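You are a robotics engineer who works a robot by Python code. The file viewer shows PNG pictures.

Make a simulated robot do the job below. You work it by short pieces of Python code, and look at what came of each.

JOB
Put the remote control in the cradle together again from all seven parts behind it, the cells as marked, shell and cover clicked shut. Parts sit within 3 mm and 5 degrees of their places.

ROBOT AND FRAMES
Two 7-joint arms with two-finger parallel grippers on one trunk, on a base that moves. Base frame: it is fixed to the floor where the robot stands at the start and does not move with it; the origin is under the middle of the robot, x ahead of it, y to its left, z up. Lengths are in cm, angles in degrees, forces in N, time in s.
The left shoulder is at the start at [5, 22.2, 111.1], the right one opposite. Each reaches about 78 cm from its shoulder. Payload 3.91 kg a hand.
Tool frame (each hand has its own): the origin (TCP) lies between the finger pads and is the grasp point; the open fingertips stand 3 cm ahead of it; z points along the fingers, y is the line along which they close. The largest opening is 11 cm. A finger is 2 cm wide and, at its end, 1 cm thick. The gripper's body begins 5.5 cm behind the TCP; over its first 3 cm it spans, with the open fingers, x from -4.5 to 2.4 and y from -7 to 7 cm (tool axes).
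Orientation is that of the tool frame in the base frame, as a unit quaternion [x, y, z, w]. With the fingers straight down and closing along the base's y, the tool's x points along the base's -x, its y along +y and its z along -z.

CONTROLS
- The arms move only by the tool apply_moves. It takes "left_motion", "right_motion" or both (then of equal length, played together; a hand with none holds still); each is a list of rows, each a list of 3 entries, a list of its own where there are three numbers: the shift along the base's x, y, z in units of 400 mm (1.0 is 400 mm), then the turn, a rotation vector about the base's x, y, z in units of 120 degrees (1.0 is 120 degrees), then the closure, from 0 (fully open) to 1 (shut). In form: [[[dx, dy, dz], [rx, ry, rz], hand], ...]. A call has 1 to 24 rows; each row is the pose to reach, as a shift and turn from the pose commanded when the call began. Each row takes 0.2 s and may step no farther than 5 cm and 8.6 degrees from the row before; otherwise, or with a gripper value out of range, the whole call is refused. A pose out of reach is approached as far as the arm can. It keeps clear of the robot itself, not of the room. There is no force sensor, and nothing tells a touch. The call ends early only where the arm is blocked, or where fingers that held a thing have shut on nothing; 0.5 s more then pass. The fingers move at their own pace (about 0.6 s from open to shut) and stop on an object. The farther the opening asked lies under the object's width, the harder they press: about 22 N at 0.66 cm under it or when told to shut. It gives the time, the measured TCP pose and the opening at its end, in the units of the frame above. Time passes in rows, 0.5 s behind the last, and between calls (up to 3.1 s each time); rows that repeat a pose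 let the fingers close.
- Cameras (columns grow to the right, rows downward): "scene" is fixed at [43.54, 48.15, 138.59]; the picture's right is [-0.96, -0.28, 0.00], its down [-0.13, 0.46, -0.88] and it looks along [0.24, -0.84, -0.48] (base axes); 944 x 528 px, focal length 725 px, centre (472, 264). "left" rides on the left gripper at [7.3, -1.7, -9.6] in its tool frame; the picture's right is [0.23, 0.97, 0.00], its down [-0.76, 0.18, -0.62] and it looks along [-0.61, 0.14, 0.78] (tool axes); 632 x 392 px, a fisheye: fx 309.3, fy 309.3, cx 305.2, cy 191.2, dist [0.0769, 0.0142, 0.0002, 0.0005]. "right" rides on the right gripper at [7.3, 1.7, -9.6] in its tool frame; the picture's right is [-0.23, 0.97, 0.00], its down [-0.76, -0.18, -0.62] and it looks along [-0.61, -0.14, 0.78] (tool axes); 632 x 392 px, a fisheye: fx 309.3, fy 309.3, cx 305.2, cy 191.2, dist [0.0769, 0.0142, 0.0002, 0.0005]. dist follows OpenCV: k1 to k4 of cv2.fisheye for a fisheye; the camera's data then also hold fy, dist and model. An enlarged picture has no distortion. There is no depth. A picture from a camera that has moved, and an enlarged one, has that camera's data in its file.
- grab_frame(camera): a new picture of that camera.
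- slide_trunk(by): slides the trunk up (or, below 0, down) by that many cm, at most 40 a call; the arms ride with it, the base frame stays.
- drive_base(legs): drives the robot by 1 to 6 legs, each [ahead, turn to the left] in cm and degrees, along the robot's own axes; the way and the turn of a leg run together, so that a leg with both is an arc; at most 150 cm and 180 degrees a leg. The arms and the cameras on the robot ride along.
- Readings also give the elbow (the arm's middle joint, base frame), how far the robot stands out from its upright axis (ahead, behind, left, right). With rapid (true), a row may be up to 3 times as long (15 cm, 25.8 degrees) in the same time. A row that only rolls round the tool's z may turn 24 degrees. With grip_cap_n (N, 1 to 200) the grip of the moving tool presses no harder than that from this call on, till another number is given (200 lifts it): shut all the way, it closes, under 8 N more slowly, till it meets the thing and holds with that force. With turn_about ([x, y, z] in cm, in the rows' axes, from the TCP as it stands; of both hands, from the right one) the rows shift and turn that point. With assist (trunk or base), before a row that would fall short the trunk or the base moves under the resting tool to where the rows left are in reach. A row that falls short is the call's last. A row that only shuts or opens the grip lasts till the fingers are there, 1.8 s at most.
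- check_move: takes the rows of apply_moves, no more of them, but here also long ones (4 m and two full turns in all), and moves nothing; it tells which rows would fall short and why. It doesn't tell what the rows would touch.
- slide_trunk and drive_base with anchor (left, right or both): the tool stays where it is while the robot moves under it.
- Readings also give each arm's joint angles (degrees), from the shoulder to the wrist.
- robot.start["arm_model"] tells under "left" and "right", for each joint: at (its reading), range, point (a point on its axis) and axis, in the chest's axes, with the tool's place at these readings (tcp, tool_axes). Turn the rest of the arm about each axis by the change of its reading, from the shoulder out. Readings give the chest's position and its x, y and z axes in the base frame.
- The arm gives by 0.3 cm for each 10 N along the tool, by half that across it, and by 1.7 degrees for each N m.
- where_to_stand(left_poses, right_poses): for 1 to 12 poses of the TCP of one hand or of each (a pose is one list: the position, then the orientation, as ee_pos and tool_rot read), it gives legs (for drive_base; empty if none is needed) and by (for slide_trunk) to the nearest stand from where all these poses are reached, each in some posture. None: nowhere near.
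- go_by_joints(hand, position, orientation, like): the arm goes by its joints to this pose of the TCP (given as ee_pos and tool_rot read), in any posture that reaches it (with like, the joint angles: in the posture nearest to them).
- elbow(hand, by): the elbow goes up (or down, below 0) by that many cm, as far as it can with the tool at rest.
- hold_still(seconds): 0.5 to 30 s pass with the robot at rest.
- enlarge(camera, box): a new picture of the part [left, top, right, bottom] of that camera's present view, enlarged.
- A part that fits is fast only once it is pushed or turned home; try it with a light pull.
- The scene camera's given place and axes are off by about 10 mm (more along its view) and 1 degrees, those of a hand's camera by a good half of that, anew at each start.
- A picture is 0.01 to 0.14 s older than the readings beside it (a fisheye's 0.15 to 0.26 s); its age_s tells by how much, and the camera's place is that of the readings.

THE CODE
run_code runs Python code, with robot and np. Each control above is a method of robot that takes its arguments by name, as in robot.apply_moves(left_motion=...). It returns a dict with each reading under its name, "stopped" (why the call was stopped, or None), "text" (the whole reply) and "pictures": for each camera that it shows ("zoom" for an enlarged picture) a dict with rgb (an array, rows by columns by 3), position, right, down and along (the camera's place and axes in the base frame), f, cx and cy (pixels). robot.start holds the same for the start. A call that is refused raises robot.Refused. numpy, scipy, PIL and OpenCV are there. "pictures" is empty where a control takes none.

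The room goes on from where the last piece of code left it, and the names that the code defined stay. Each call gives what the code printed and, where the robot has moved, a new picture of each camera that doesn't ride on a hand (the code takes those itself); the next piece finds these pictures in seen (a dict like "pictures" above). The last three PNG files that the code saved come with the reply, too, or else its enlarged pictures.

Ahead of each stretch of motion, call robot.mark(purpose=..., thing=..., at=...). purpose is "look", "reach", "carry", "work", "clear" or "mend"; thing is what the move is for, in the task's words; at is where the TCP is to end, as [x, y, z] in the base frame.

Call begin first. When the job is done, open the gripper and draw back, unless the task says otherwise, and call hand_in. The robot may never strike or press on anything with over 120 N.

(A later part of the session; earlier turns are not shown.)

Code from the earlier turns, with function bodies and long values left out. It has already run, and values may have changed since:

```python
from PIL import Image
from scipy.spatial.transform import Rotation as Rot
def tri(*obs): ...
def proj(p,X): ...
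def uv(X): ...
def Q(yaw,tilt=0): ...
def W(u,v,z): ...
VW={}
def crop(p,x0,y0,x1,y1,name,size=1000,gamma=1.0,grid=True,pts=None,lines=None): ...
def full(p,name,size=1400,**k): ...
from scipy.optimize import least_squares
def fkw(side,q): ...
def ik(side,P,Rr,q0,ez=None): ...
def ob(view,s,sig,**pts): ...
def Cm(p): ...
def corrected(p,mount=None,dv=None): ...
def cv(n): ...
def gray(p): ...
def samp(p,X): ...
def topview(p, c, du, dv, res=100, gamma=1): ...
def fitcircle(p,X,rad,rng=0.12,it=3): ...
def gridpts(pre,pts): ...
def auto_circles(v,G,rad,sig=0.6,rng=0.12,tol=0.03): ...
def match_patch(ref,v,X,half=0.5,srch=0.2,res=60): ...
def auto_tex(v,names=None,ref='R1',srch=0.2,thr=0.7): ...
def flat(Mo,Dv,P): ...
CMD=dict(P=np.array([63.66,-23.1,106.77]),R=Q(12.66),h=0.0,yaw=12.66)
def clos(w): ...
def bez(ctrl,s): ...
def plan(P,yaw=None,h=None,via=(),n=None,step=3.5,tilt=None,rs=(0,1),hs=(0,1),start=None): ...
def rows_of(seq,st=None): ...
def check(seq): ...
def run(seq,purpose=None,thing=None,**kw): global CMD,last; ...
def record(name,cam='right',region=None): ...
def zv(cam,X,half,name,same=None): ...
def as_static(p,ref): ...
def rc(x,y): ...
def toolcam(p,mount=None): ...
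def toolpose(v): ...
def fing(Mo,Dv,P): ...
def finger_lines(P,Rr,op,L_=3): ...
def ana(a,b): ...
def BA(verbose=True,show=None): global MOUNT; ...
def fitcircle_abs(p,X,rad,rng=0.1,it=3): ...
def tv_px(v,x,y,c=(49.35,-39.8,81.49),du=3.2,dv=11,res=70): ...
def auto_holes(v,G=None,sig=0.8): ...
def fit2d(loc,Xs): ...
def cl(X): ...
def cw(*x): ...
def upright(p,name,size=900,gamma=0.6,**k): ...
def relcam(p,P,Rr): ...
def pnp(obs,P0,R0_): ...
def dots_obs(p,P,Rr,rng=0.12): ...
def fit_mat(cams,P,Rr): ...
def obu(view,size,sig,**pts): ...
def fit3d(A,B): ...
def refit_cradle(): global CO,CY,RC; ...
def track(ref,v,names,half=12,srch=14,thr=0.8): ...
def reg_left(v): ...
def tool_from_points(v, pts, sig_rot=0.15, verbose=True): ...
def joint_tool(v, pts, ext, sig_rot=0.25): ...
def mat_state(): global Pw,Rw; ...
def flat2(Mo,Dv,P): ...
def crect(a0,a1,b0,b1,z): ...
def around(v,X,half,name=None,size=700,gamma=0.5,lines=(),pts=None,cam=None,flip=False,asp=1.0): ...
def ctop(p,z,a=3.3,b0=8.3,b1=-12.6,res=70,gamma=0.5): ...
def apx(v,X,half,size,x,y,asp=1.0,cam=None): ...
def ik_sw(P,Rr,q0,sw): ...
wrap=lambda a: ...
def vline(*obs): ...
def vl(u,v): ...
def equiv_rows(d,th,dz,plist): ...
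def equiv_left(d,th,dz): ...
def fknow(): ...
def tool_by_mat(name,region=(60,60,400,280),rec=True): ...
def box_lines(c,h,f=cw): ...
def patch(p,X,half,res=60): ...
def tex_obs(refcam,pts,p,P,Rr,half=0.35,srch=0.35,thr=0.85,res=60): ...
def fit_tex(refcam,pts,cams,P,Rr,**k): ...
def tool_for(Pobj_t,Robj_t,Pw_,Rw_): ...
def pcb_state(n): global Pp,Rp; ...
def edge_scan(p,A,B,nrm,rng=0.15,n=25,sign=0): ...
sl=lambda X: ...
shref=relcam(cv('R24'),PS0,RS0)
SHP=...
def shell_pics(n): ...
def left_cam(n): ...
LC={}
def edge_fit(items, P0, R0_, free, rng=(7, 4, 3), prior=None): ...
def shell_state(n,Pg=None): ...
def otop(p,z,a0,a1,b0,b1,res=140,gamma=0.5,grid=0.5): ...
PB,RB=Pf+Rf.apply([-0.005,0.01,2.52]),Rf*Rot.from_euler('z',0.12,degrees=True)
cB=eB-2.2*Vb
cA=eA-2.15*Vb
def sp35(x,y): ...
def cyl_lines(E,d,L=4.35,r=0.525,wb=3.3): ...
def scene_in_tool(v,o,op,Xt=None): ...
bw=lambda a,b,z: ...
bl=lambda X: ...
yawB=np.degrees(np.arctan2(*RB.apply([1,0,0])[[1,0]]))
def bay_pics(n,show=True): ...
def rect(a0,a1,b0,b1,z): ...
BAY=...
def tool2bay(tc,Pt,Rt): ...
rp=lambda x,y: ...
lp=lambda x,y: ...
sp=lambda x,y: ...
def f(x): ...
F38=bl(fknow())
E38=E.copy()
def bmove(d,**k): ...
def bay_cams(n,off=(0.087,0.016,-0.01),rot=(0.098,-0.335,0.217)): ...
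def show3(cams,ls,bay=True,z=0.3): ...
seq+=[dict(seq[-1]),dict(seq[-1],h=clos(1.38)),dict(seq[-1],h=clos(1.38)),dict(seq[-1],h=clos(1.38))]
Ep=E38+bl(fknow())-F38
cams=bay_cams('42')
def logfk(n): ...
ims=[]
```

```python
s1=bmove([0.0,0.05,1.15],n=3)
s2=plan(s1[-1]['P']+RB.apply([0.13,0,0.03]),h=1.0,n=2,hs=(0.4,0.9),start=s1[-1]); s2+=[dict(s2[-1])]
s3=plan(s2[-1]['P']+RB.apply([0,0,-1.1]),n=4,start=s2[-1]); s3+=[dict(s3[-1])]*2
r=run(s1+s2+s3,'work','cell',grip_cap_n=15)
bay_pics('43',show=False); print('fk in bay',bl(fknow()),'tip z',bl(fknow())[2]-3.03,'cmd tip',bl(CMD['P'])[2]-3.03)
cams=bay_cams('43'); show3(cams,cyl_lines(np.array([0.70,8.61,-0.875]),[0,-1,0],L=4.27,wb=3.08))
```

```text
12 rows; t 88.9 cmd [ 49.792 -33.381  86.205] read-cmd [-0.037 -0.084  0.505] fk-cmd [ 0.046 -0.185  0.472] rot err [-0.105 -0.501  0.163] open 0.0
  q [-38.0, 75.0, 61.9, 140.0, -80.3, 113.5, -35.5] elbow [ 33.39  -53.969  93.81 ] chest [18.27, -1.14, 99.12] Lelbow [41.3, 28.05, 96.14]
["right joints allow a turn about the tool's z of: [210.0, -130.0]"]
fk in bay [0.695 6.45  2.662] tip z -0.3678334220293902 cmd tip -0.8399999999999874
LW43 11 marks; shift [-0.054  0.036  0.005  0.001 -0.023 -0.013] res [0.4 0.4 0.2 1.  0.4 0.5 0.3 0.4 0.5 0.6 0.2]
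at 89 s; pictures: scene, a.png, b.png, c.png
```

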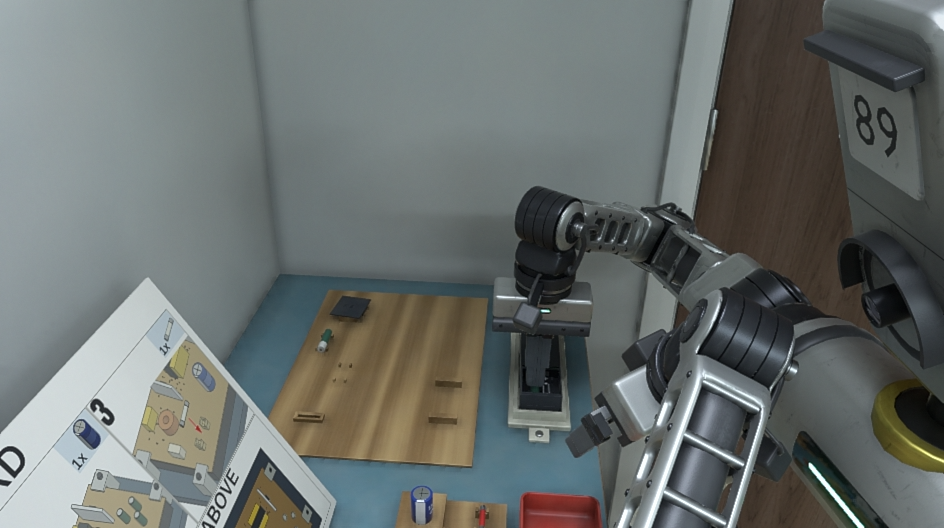

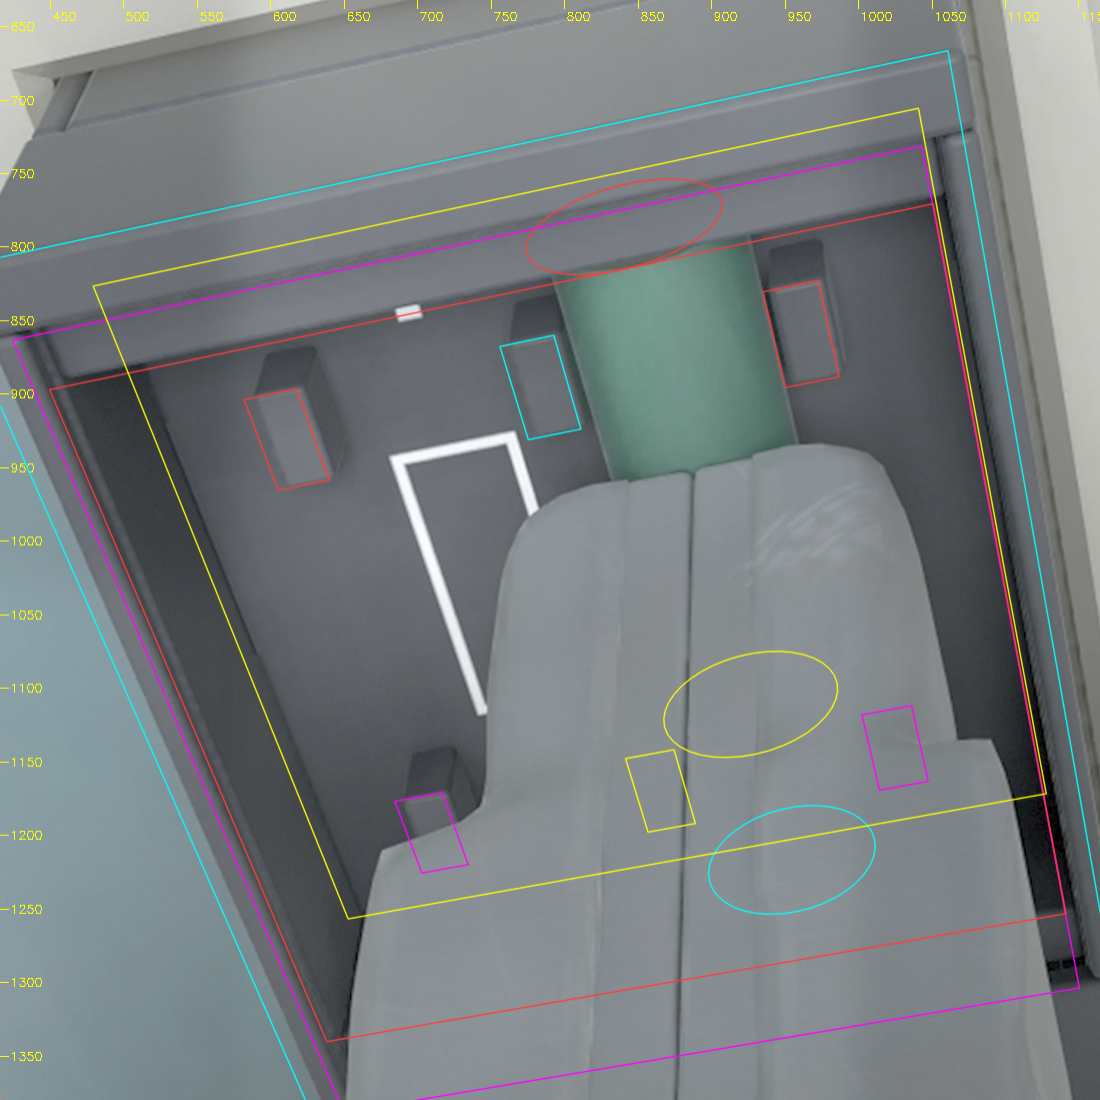

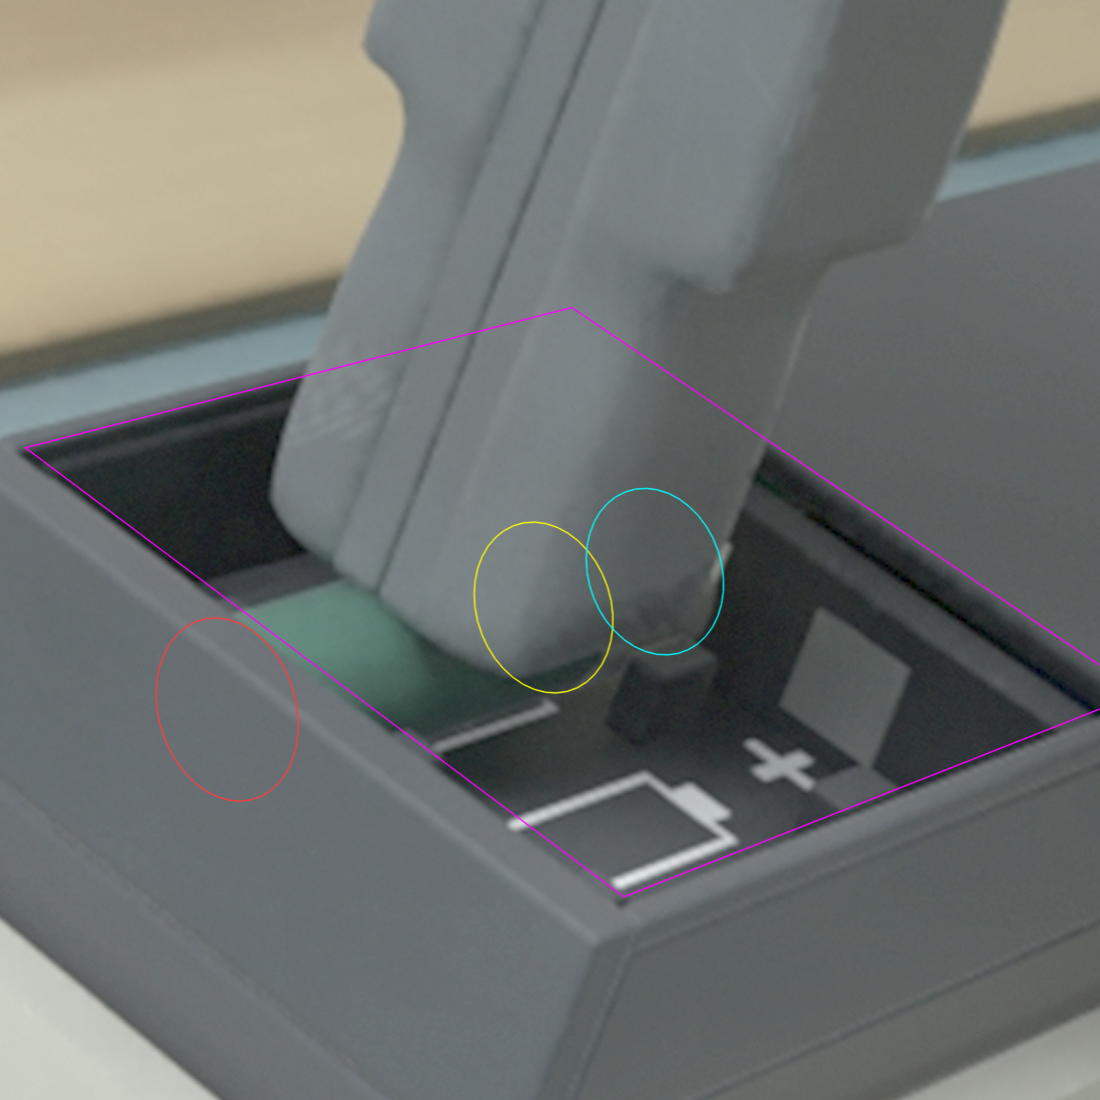

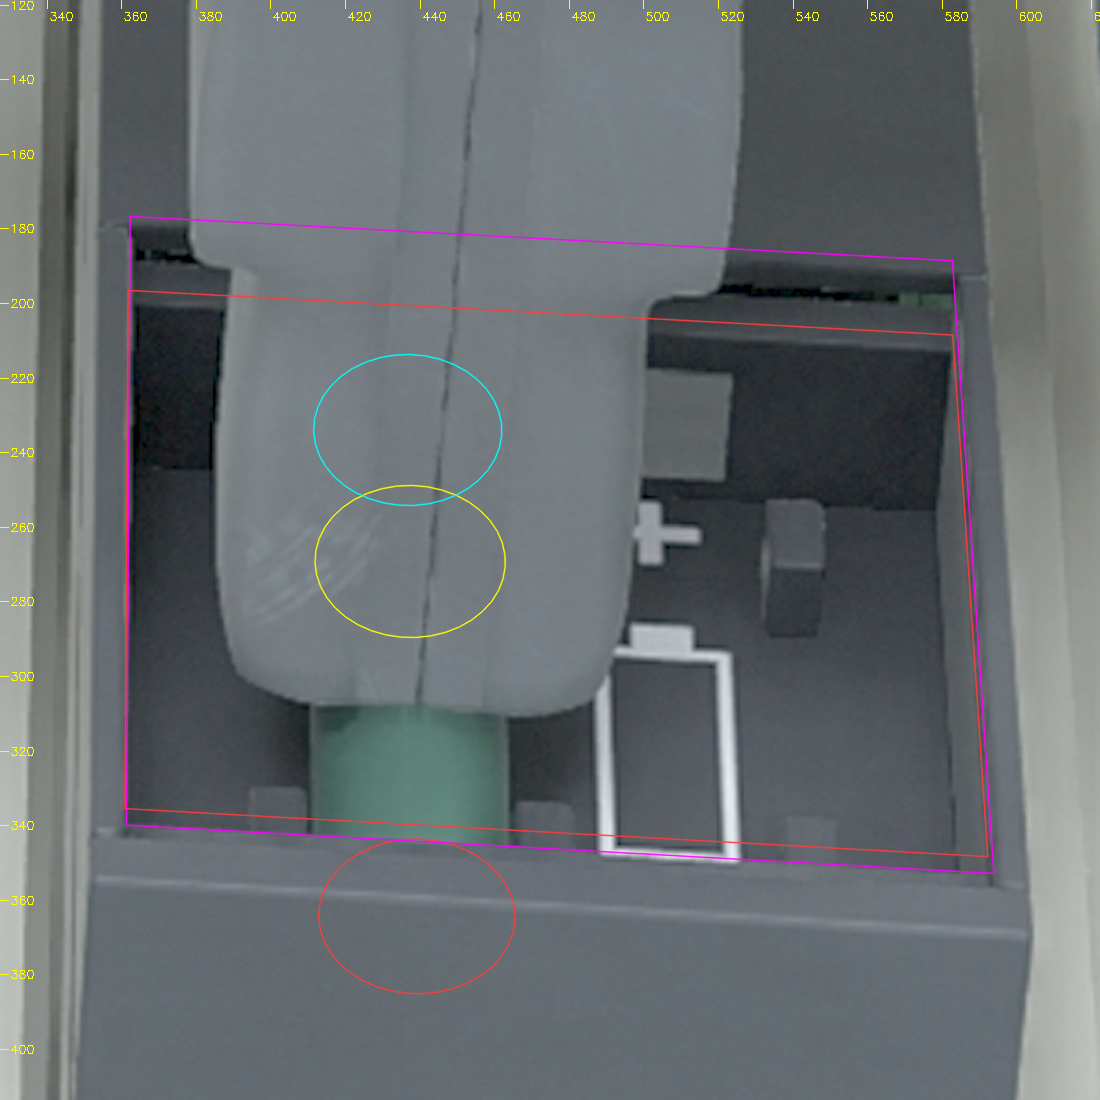

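```python
s_=VW['R37']['rgb'].shape[1]/1000
P37=logfk('37')+W(0.04,0.04,0); R37=VW['R37']['cmd']['R']
def tool2world(tc,Pt,Rt):
    q=dict(tc); q['position']=Pt+Rt.apply(tc['position'])
    for k in('right','down','along'): q[k]=Rt.apply(tc[k])
    return q
c37=tool2world(toolcam(VW['R37']),P37,R37)
N,e=tri((c37,896*s_,840*s_),(cv('S37'),*apx('S37',cB+[0,0,0.5],3,900,44,107))); print('nub',uv(N),e)
p=zv('scene',cA+W(-1,-4,0),44,'S44','S2')
d=W(0.005,-1,0); EA=N+d*4.40
ls=cyl_lines(EA,-d,L=4.27,wb=3.08)
around('S44',cA,2.5,'a.png',800,lines=ls); around(None,cA,2.5,'b.png',800,lines=ls,cam=c37); around('S44',W(76.8,-51.7,81.2),4.5,'c.png',1200)
```

```text
nub [ 78.725 -41.12   80.766] [0.013 0.013]
at 89 s; pictures: a.png, b.png, c.png
```

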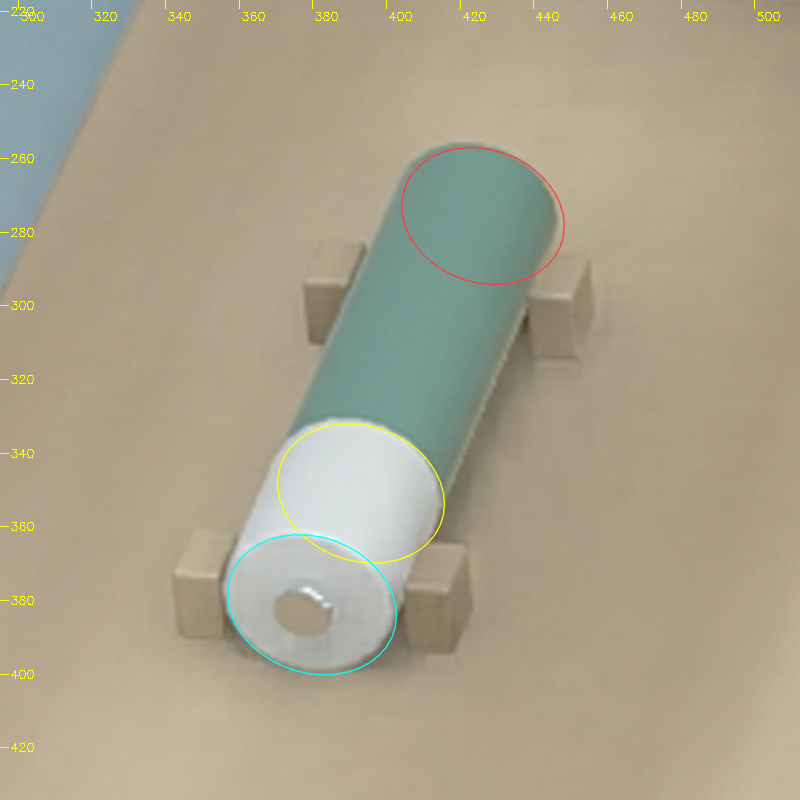

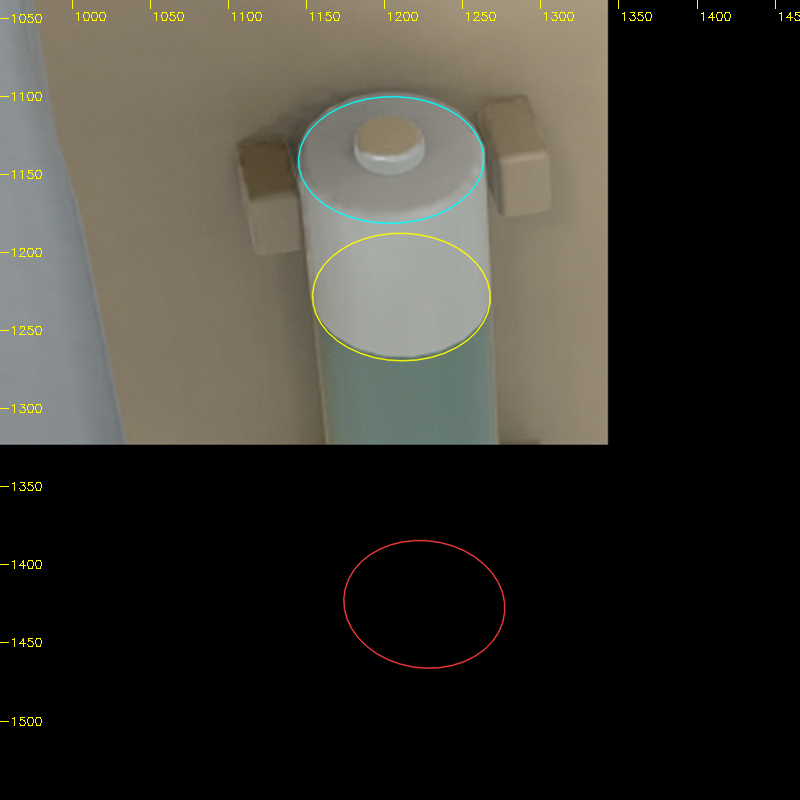

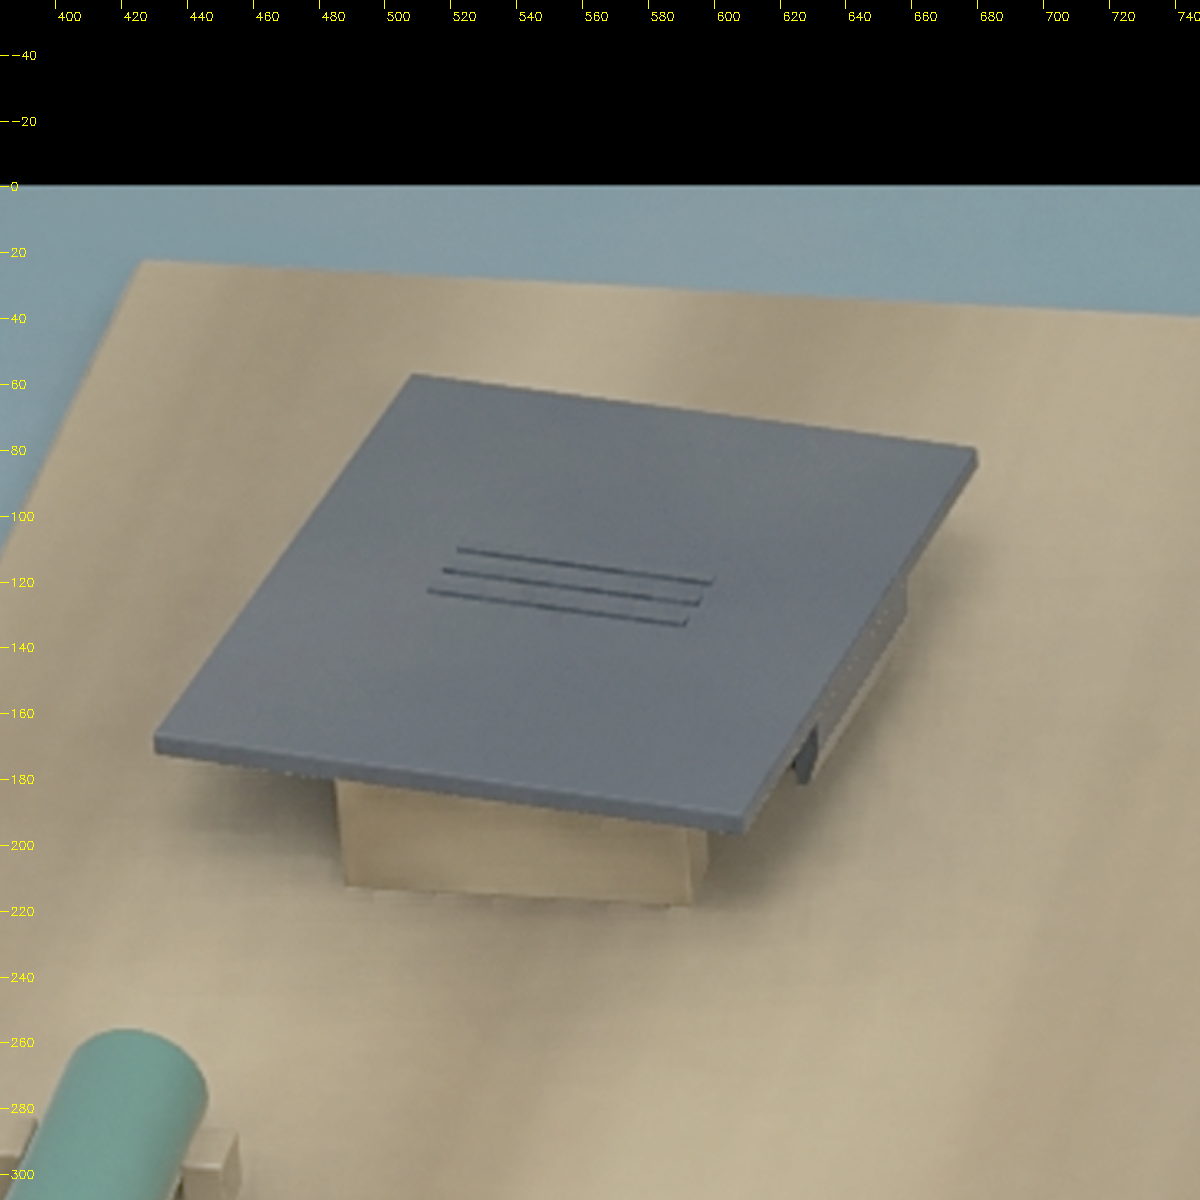

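```python
cA2=W(78.70,-43.24,80.87)
Ph=cA2+[0,0,4.0]+W(0.08,0.08,0)
seq=plan(Ph,yaw=-256.85,h=clos(2.5),via=[CMD['P']+[0,0,4.5],CMD['P']+[0,0,5.5],Ph+[0,0,5.5],Ph+[0,0,4]],rs=(0.09,0.95),hs=(0.2,0.5),step=3.0); seq+=[dict(seq[-1])]*2
print([(uv(s['P']).round(1).tolist(),round(float(s['yaw']))) for s in seq]); print(check(seq))
```

```text
[([49.8, -33.4, 86.9], -77), ([49.9, -33.4, 87.7], -77), ([50.2, -33.5, 88.5], -79), ([50.9, -33.8, 89.1], -84), ([51.9, -34.1, 89.6], -90), ([52.9, -34.4, 89.9], -97), ([54.1, -34.8, 90.1], -103), ([55.3, -35.3, 90.2], -110), ([56.6, -35.7, 90.3], -118), ([58.0, -36.1, 90.4], -126), ([59.3, -36.6, 90.4], -133), ([60.7, -37.1, 90.4], -141), ([62.2, -37.6, 90.4], -150), ([63.6, -38.0, 90.3], -158), ([65.0, -38.5, 90.3], -166), ([66.5, -39.0, 90.2], -174), ([67.9, -39.5, 90.0], -183), ([69.3, -40.0, 89.9], -191), ([70.7, -40.4, 89.7], -199), ([72.0, -40.9, 89.5], -207), ([73.2, -41.3, 89.3], -215), ([74.5, -41.7, 89.0], -222), ([75.6, -42.1, 88.7], -229), ([76.6, -42.4, 88.3], -236), ([77.5, -42.7, 87.8], -242), ([78.3, -43.0, 87.1], -248), ([78.7, -43.1, 86.3], -254), ([78.8, -43.2, 85.5], -257), ([78.8, -43.2, 84.9], -257), ([78.8, -43.2, 84.9], -257), ([78.8, -43.2, 84.9], -257)]
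every row is in reach
at 89 s; pictures: scene
```

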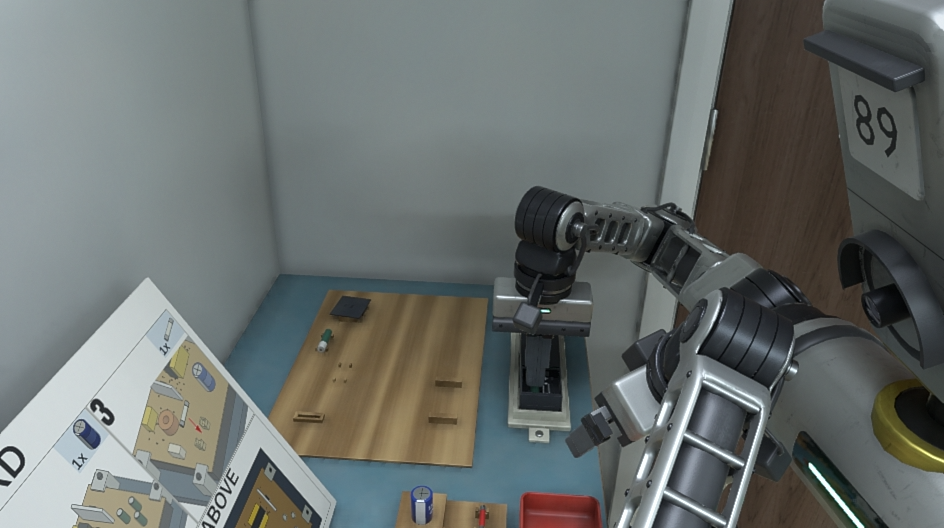

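```python
def turn_plan(P,yaw,h,via,k0=2,k1=24,hs=(0,1)):
    seq=plan(P,h=h,via=via,n=24,hs=hs); assert len(seq)==24
    for k,s in enumerate(seq):
        s['yaw']=CMD['yaw']+(yaw-CMD['yaw'])*np.clip((k+1-k0)/(k1-k0),0,1); s['R']=Q(s['yaw'])
    return seq
seq=turn_plan(Ph,-256.85,clos(2.5),[CMD['P']+[0,0,4.5],CMD['P']+[0,0,5.5],Ph+[0,0,5.5],Ph+[0,0,4]],k0=2.4,k1=23.7,hs=(0.2,0.5))
r=run(seq,'reach','cell'); last=robot.hold_still(seconds=0.5)
p=zv('scene',cA2+[0,0,1],44,'S45','S2'); m=record('R45',region=(200,40,410,250))
print('fk',uv(fknow()))
full(m,'a.png',1000,gamma=0.7); around('S45',cA2+[0,0,0.8],3,'b.png',900)
q=zv('scene',bw(0,6.3,0),44,'S45b','S2'); gray(q); p=zv('left',bw(0,6.3,0),32,'L45'); gray(p)
lcb=relcam(left_cam('45'),PB,RB); scb=relcam(cv('S45b'),PB,RB); ls=cyl_lines(np.array([0.72,8.61,-0.875]),[0,-1,0],L=4.27,wb=3.08)
Image.fromarray(np.hstack([around(None,np.array([0,6.5,0]),3.3,None,800,lines=ls,cam=lcb,flip=True),around(None,np.array([0,6.5,0]),3,None,800,lines=ls,cam=scb)])).save('c.png')
```

```text
24 rows; t 94.1 cmd [ 78.78 -43.16  84.87] read-cmd [-0.067  0.021  0.07 ] fk-cmd [-0.057 -0.072  0.139] rot err [-0.019  0.161 -0.237] open 2.55
  q [-56.9, 125.1, 36.3, 55.4, -60.2, 80.9, 93.9] elbow [ 50.035 -43.97  108.   ] chest [18.46, -1.1, 99.08] Lelbow [41.3, 28.05, 96.14]
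["right joints allow a turn about the tool's z of: [80.0, -260.0]"]
fk [ 78.696 -43.239  85.031]
LW45 11 marks; shift [-0.035  0.006  0.017  0.033 -0.011  0.013] res [0.5 0.1 0.2 0.9 0.3 0.2 0.1 0.3 0.4 0.5 0.2]
at 95 s; pictures: scene, a.png, b.png, c.png
```

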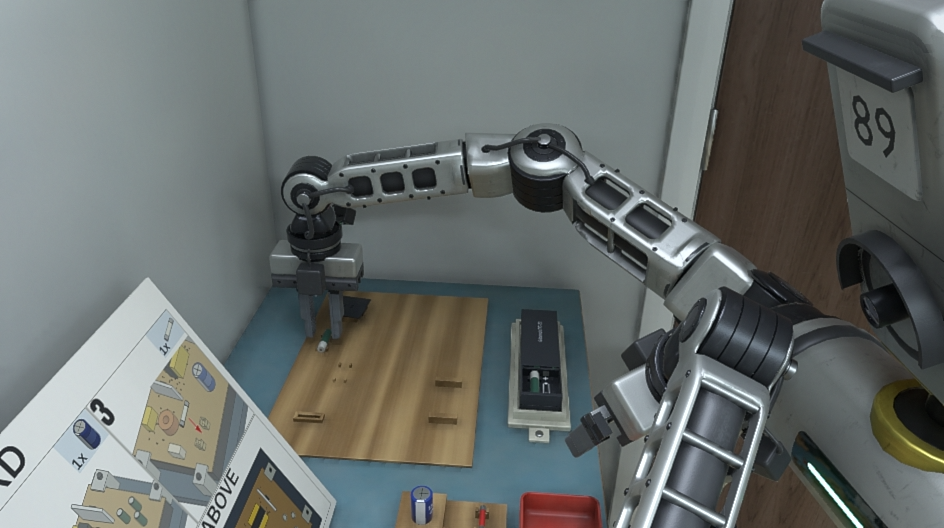

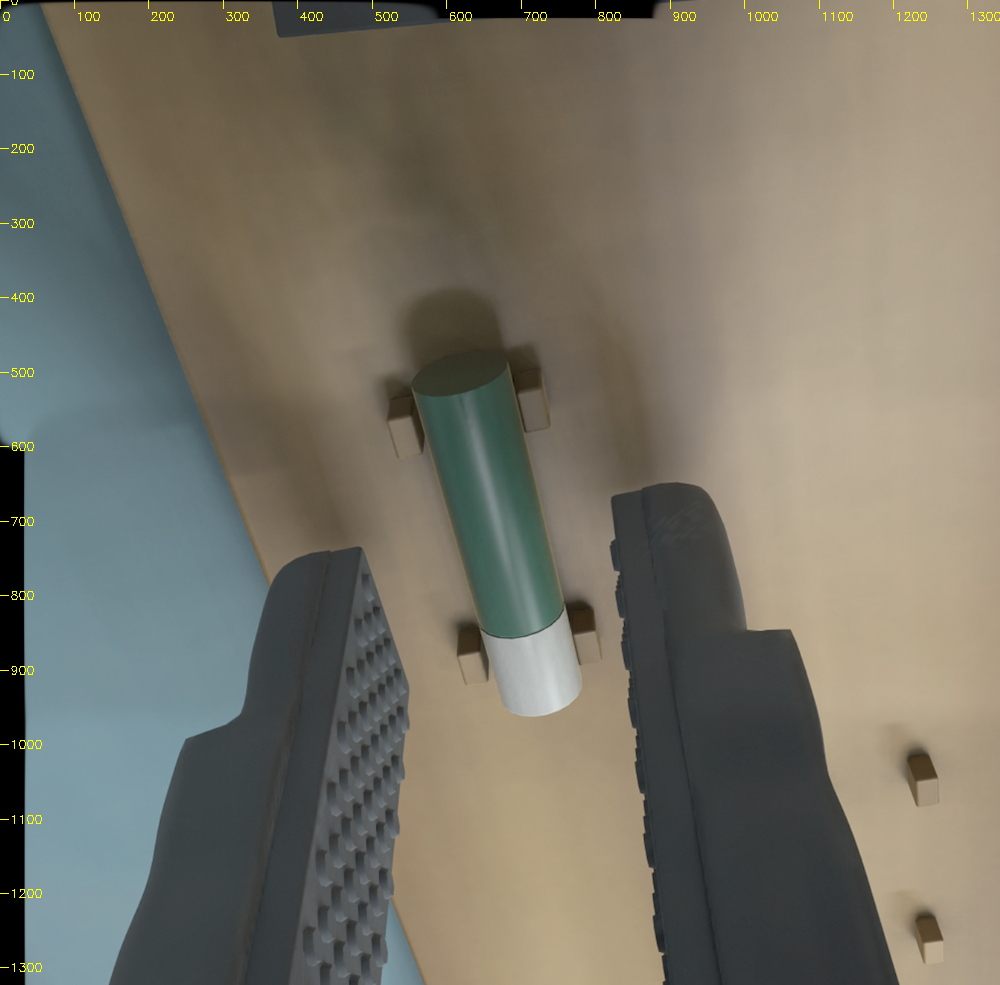

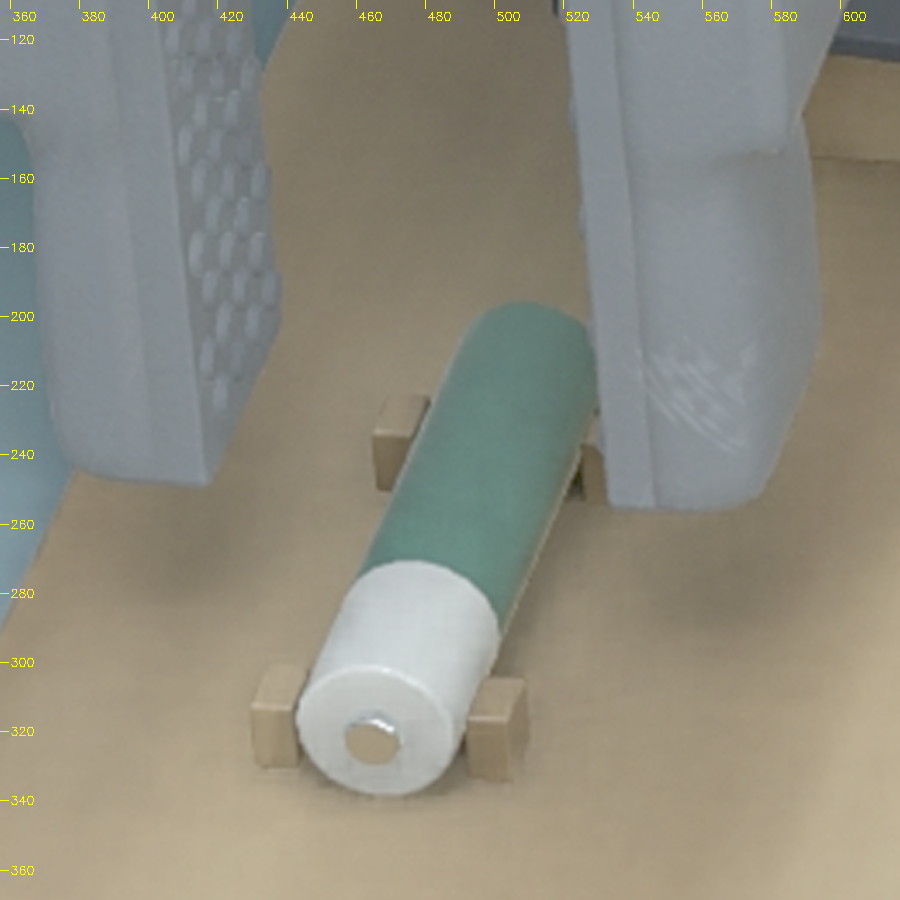

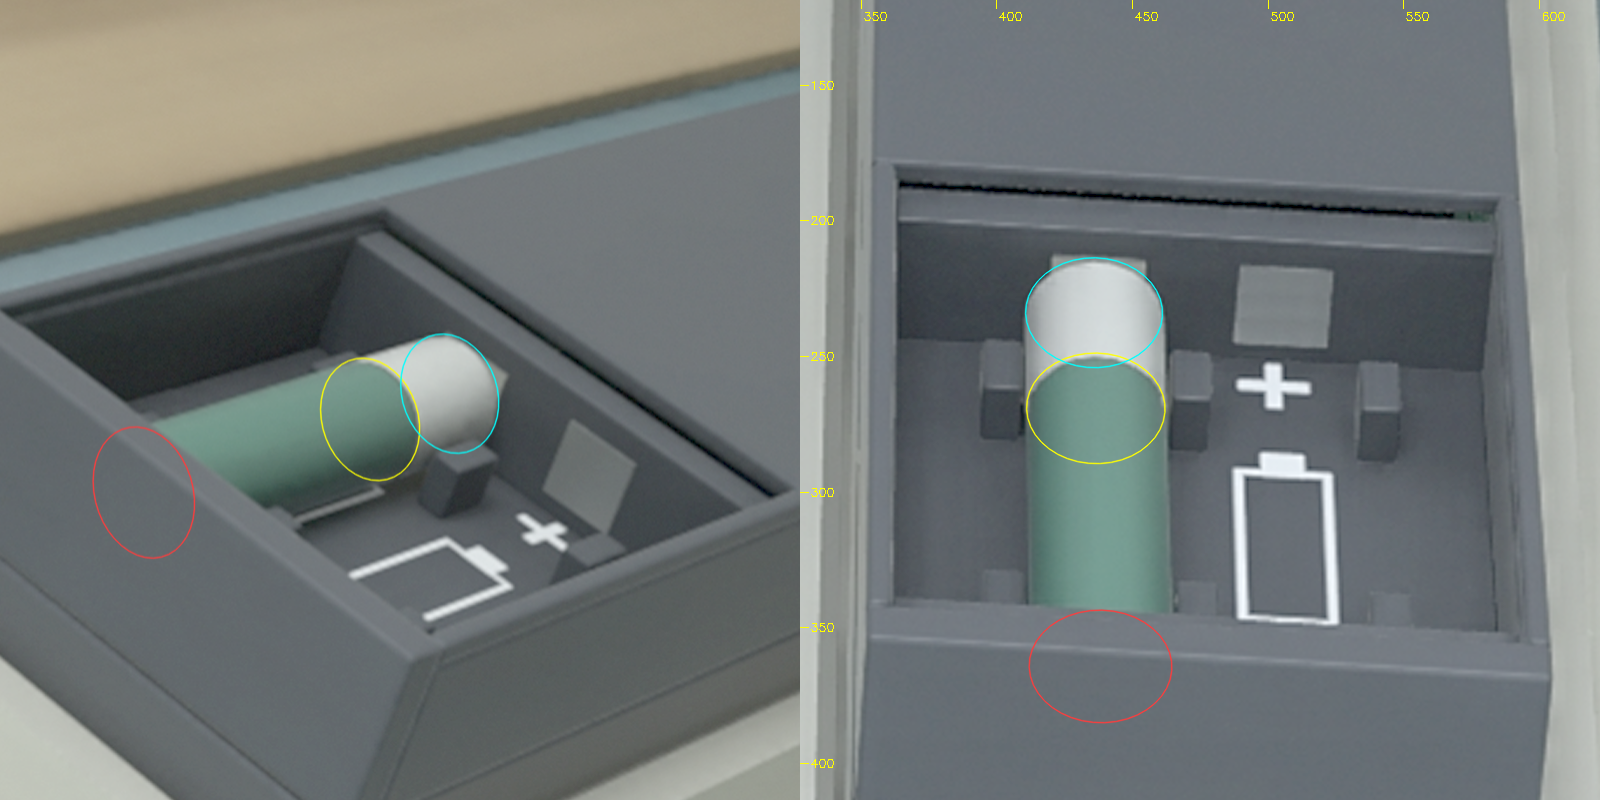

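```python
sp=lambda x,y: apx('S45',cA2+[0,0,0.8],3,900,x,y); op=2.55
sct,Pt45=scene_in_tool('S45',[sp(209,487),sp(611,505),sp(281,325)],op,Xt=[[-0.95,-op/2-0.06,3.0],[-0.95,op/2+0.06,3.0],[0.95,-op/2-0.06,3.0]])
s_=VW['R45']['rgb'].shape[1]/1000; tc=toolcam(VW['R45'])
def f(x):
    d=np.array([-1,x[3],0]); return np.r_[(proj(tc,x[:3])[0]-[460*s_,372.5*s_])/1.5,(proj(sct,x[:3]+4.28*d)[0]-sp(375.5,729))/0.7,(proj(tc,x[:3]+4.28*d)[0][0]-539*s_)/1.5]
s=least_squares(f,[2.1,0,4.1,0]); print(s.x,s.fun.round(1)); E=s.x[:3]; print('world',uv(Pt45+CMD['R'].apply(E)))
ls=cyl_lines(E,[-1,s.x[3],0],L=4.28,wb=3.08)+finger_lines(np.zeros(3),Rot.identity(),op)
Image.fromarray(np.hstack([around(None,np.array([0,0,3.8]),3,None,800,lines=ls,cam=tc),around(None,np.array([0,0,3.8]),3,None,800,lines=ls,cam=sct)])).save('a.png')
m=record('R45c',region=(170,0,380,70)); full(m,'b.png',1300,gamma=0.5)
```

```text
tool-fk [ 0.005  0.047 -0.047] [ 0.2 -0.7 -0.8  0.7  0.6 -0.1 -0.   0.5 -0.5]
[ 2.173  0.009  4.055 -0.009] [-0.  -0.2 -0.6 -0.   0.5]
world [ 78.72  -45.365  80.929]
at 95 s; pictures: a.png, b.png
```

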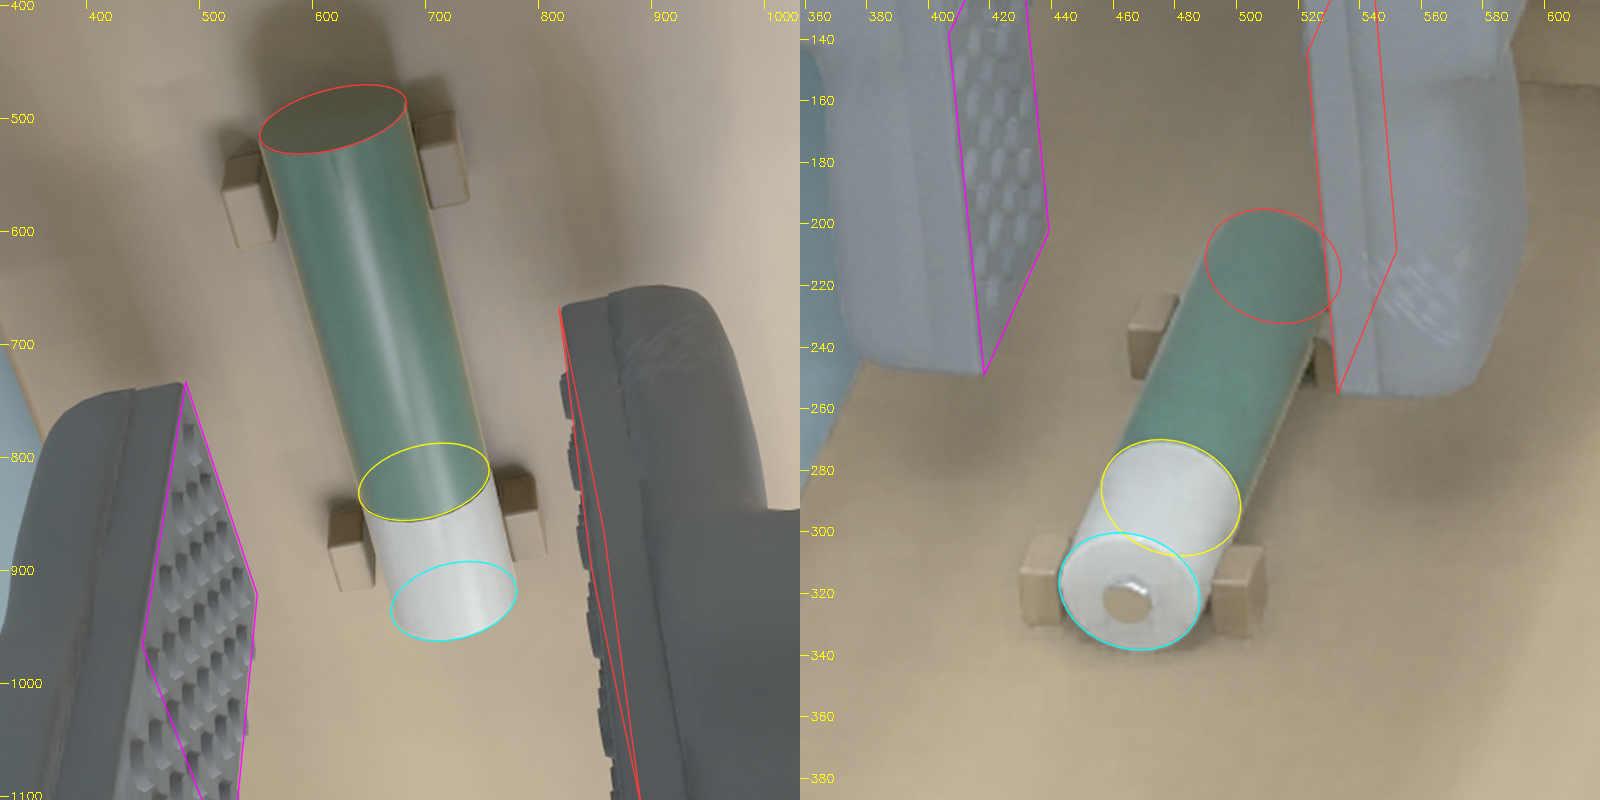

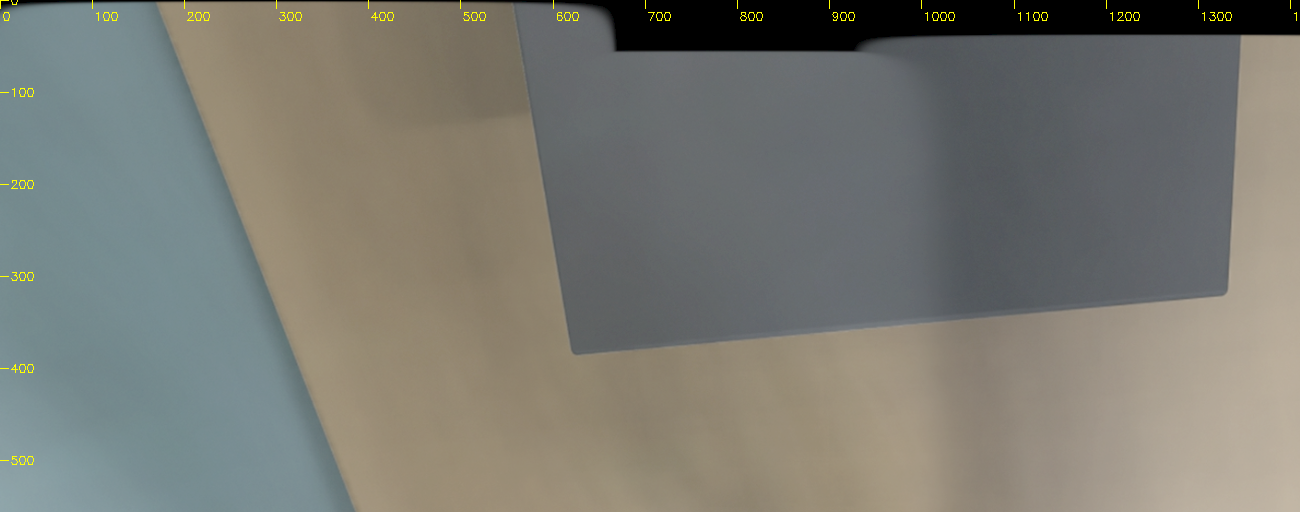

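```python
F45=fknow().copy(); E45=E.copy()
seq=plan(CMD['P']+CMD['R'].apply([0.02,-0.01,1.31]),yaw=CMD['yaw']-0.4,h=clos(1.7),n=4); seq+=[dict(seq[-1])]
r=run(seq,'reach','cell')
print('pred E in tool',E45-CMD['R'].inv().apply(fknow()-F45))
```

```text
5 rows; t 95.6 cmd [ 78.79 -43.18  83.56] read-cmd [-0.027 -0.195 -0.12 ] fk-cmd [-0.09  -0.185  0.031] rot err [0.    0.    0.485] open 1.75
  q [-58.4, 124.8, 36.0, 55.7, -59.9, 79.1, 93.6] elbow [ 50.202 -43.771 106.99 ] chest [18.45, -1.11, 99.08] Lelbow [41.3, 28.05, 96.14]
["right joints allow a turn about the tool's z of: [80.0, -260.0]"]
pred E in tool [2.047 0.014 2.615]
at 96 s; pictures: scene
```

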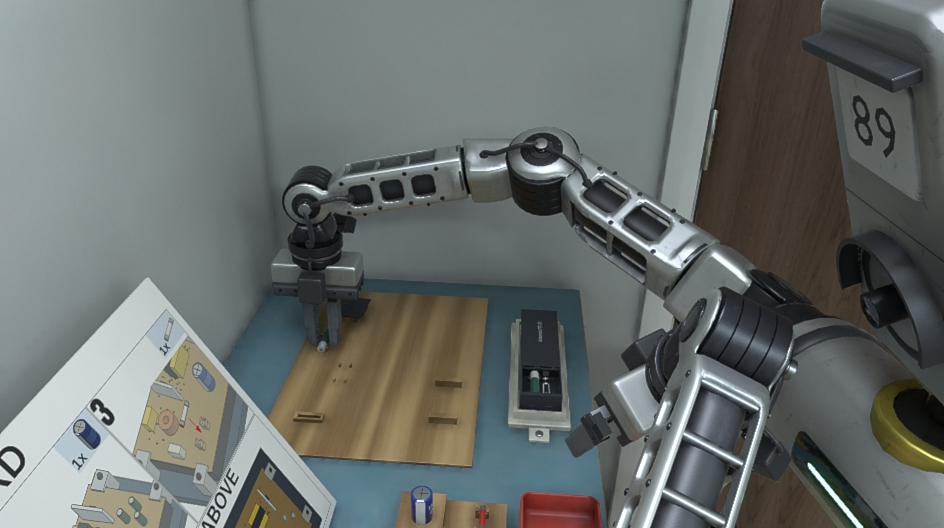

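```python
r=run([dict(CMD,h=clos(0.5))]*2,'reach','cell',grip_cap_n=7.5)
p=zv('scene',cA2+[0,0,1],44,'S46','S2'); m=record('R46',region=(200,40,410,250))
Image.fromarray(np.hstack([full(m,None,800,gamma=0.6)[:780],around('S46',cA2+[0,0,0.5],3,None,780)])).save('a.png')
# update the remote's pose after its 1 mm shift
PB0=PB.copy()
Pn,Rn=fit_tex(shref,SHP,[cv('S45b'),dict(VW['L45'],**LC['45'])],PB+RB.apply([-0.02,0.07,0]),RB,thr=0.8); print('shell',bl(Pn+Rn.apply([0,6.385,0])),(RB.inv()*Rn).as_rotvec(degrees=True))
```

```text
2 rows; t 96.8 cmd [ 78.79 -43.18  83.56] read-cmd [-0.064 -0.269  0.09 ] fk-cmd [-0.098 -0.218  0.147] rot err [-0.018  0.161  0.002] open 0.97
  q [-58.2, 124.8, 35.9, 55.7, -59.9, 79.2, 94.0] elbow [ 50.202 -43.771 106.99 ] chest [18.45, -1.11, 99.08] Lelbow [41.3, 28.05, 96.14]
["right joints allow a turn about the tool's z of: [80.0, -260.0]"]
patches [4, 2] rms 0.11
shell [-0.02   6.439  0.021] [ 0.113 -0.488 -0.11 ]
at 97 s; pictures: scene, a.png
```

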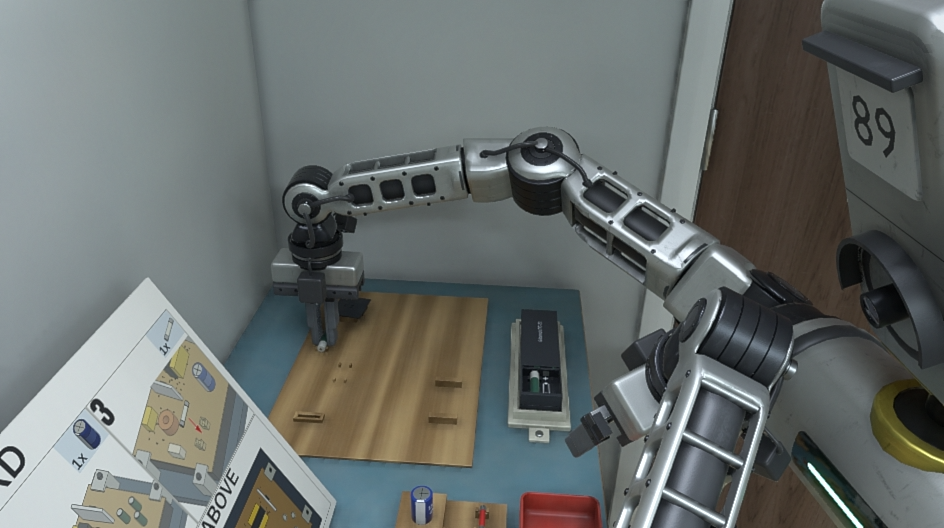

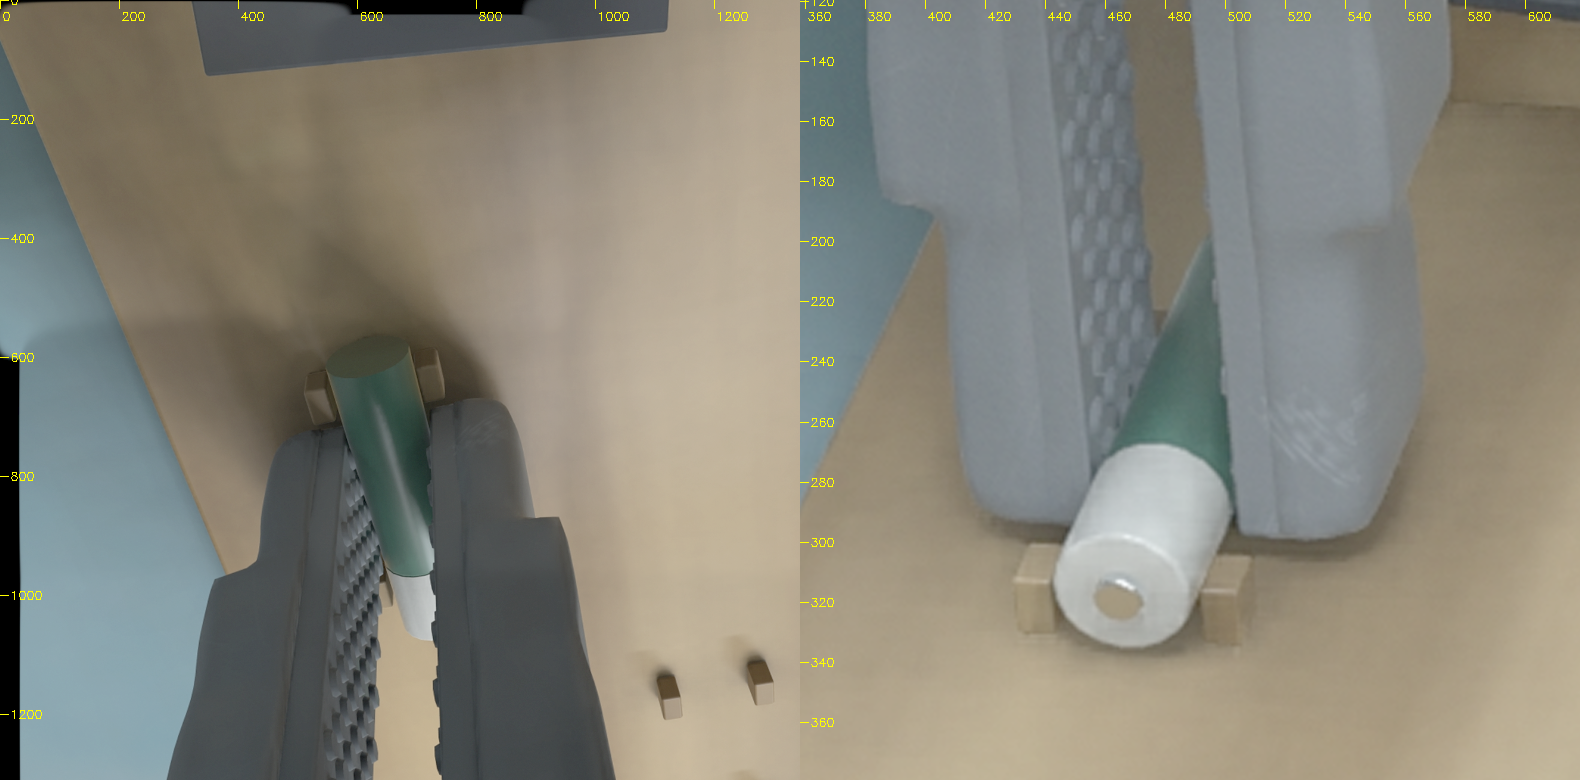

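```python
Ph=bw(-0.55,6.68,1.0+2.65)
seq=turn_plan(Ph,yawB-90-0.1,CMD['h'],[CMD['P']+[0,0,5.5],CMD['P']+[0,0,7],Ph+[0,0,3.5],Ph+[0,0,2]],k0=2.2,k1=23.5)
print([(uv(s['P']).round(1).tolist(),round(float(s['yaw']))) for s in seq])
r=run(seq,'carry','cell'); last=robot.hold_still(seconds=0.5)
bay_pics('47',show=False)
Et47=np.array([2.05,-0.03,2.70]); Ep=bl(fknow()+np.array((0.087,0.016,-0.01))+CMD['R'].apply(Et47)); print('fk in bay',bl(fknow()),'pred E',Ep)
BAY=[b+[-0.02,0.06,0] for b in BAY]
cams=bay_cams('47'); show3(cams,cyl_lines(Ep,[0,-1,0],L=4.27,wb=3.08))
```

```text
[([78.8, -43.2, 84.4], -257), ([78.7, -43.1, 85.4], -257), ([78.3, -43.0, 86.5], -250), ([77.4, -42.7, 87.4], -242), ([76.2, -42.3, 88.1], -234), ([74.8, -41.9, 88.6], -225), ([73.3, -41.4, 89.0], -217), ([71.7, -40.9, 89.3], -208), ([70.0, -40.3, 89.6], -200), ([68.3, -39.8, 89.8], -191), ([66.6, -39.2, 89.9], -183), ([64.8, -38.6, 90.0], -174), ([63.0, -38.0, 90.1], -166), ([61.2, -37.5, 90.1], -157), ([59.5, -36.9, 90.1], -149), ([57.8, -36.4, 90.1], -140), ([56.2, -35.8, 90.1], -132), ([54.6, -35.3, 90.0], -123), ([53.2, -34.8, 89.8], -115), ([51.8, -34.4, 89.7], -107), ([50.6, -34.0, 89.4], -98), ([49.5, -33.7, 89.1], -90), ([48.8, -33.4, 88.5], -81), ([48.6, -33.4, 87.7], -77)]
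24 rows; t 102.1 cmd [ 48.59  -33.353  87.665] read-cmd [ 0.052 -0.143  0.085] fk-cmd [ 0.073 -0.165  0.028] rot err [-0.161 -0.019  0.102] open 0.97
  q [-42.9, 75.2, 69.6, 141.4, -76.4, 114.4, -33.8] elbow [ 32.67  -54.261  94.4  ] chest [18.45, -1.1, 99.12] Lelbow [41.3, 28.05, 96.14]
["right joints allow a turn about the tool's z of: [200.0, -130.0]"]
fk in bay [-0.511  6.498  3.635] pred E [-0.45   8.544  0.925]
LW47 10 marks; shift [-0.034  0.009  0.015  0.038 -0.007  0.008] res [0.1 0.3 0.2 0.4 0.4 0.5 0.  0.1 0.7 0.3]
at 103 s; pictures: scene, a.png, b.png, c.png
```

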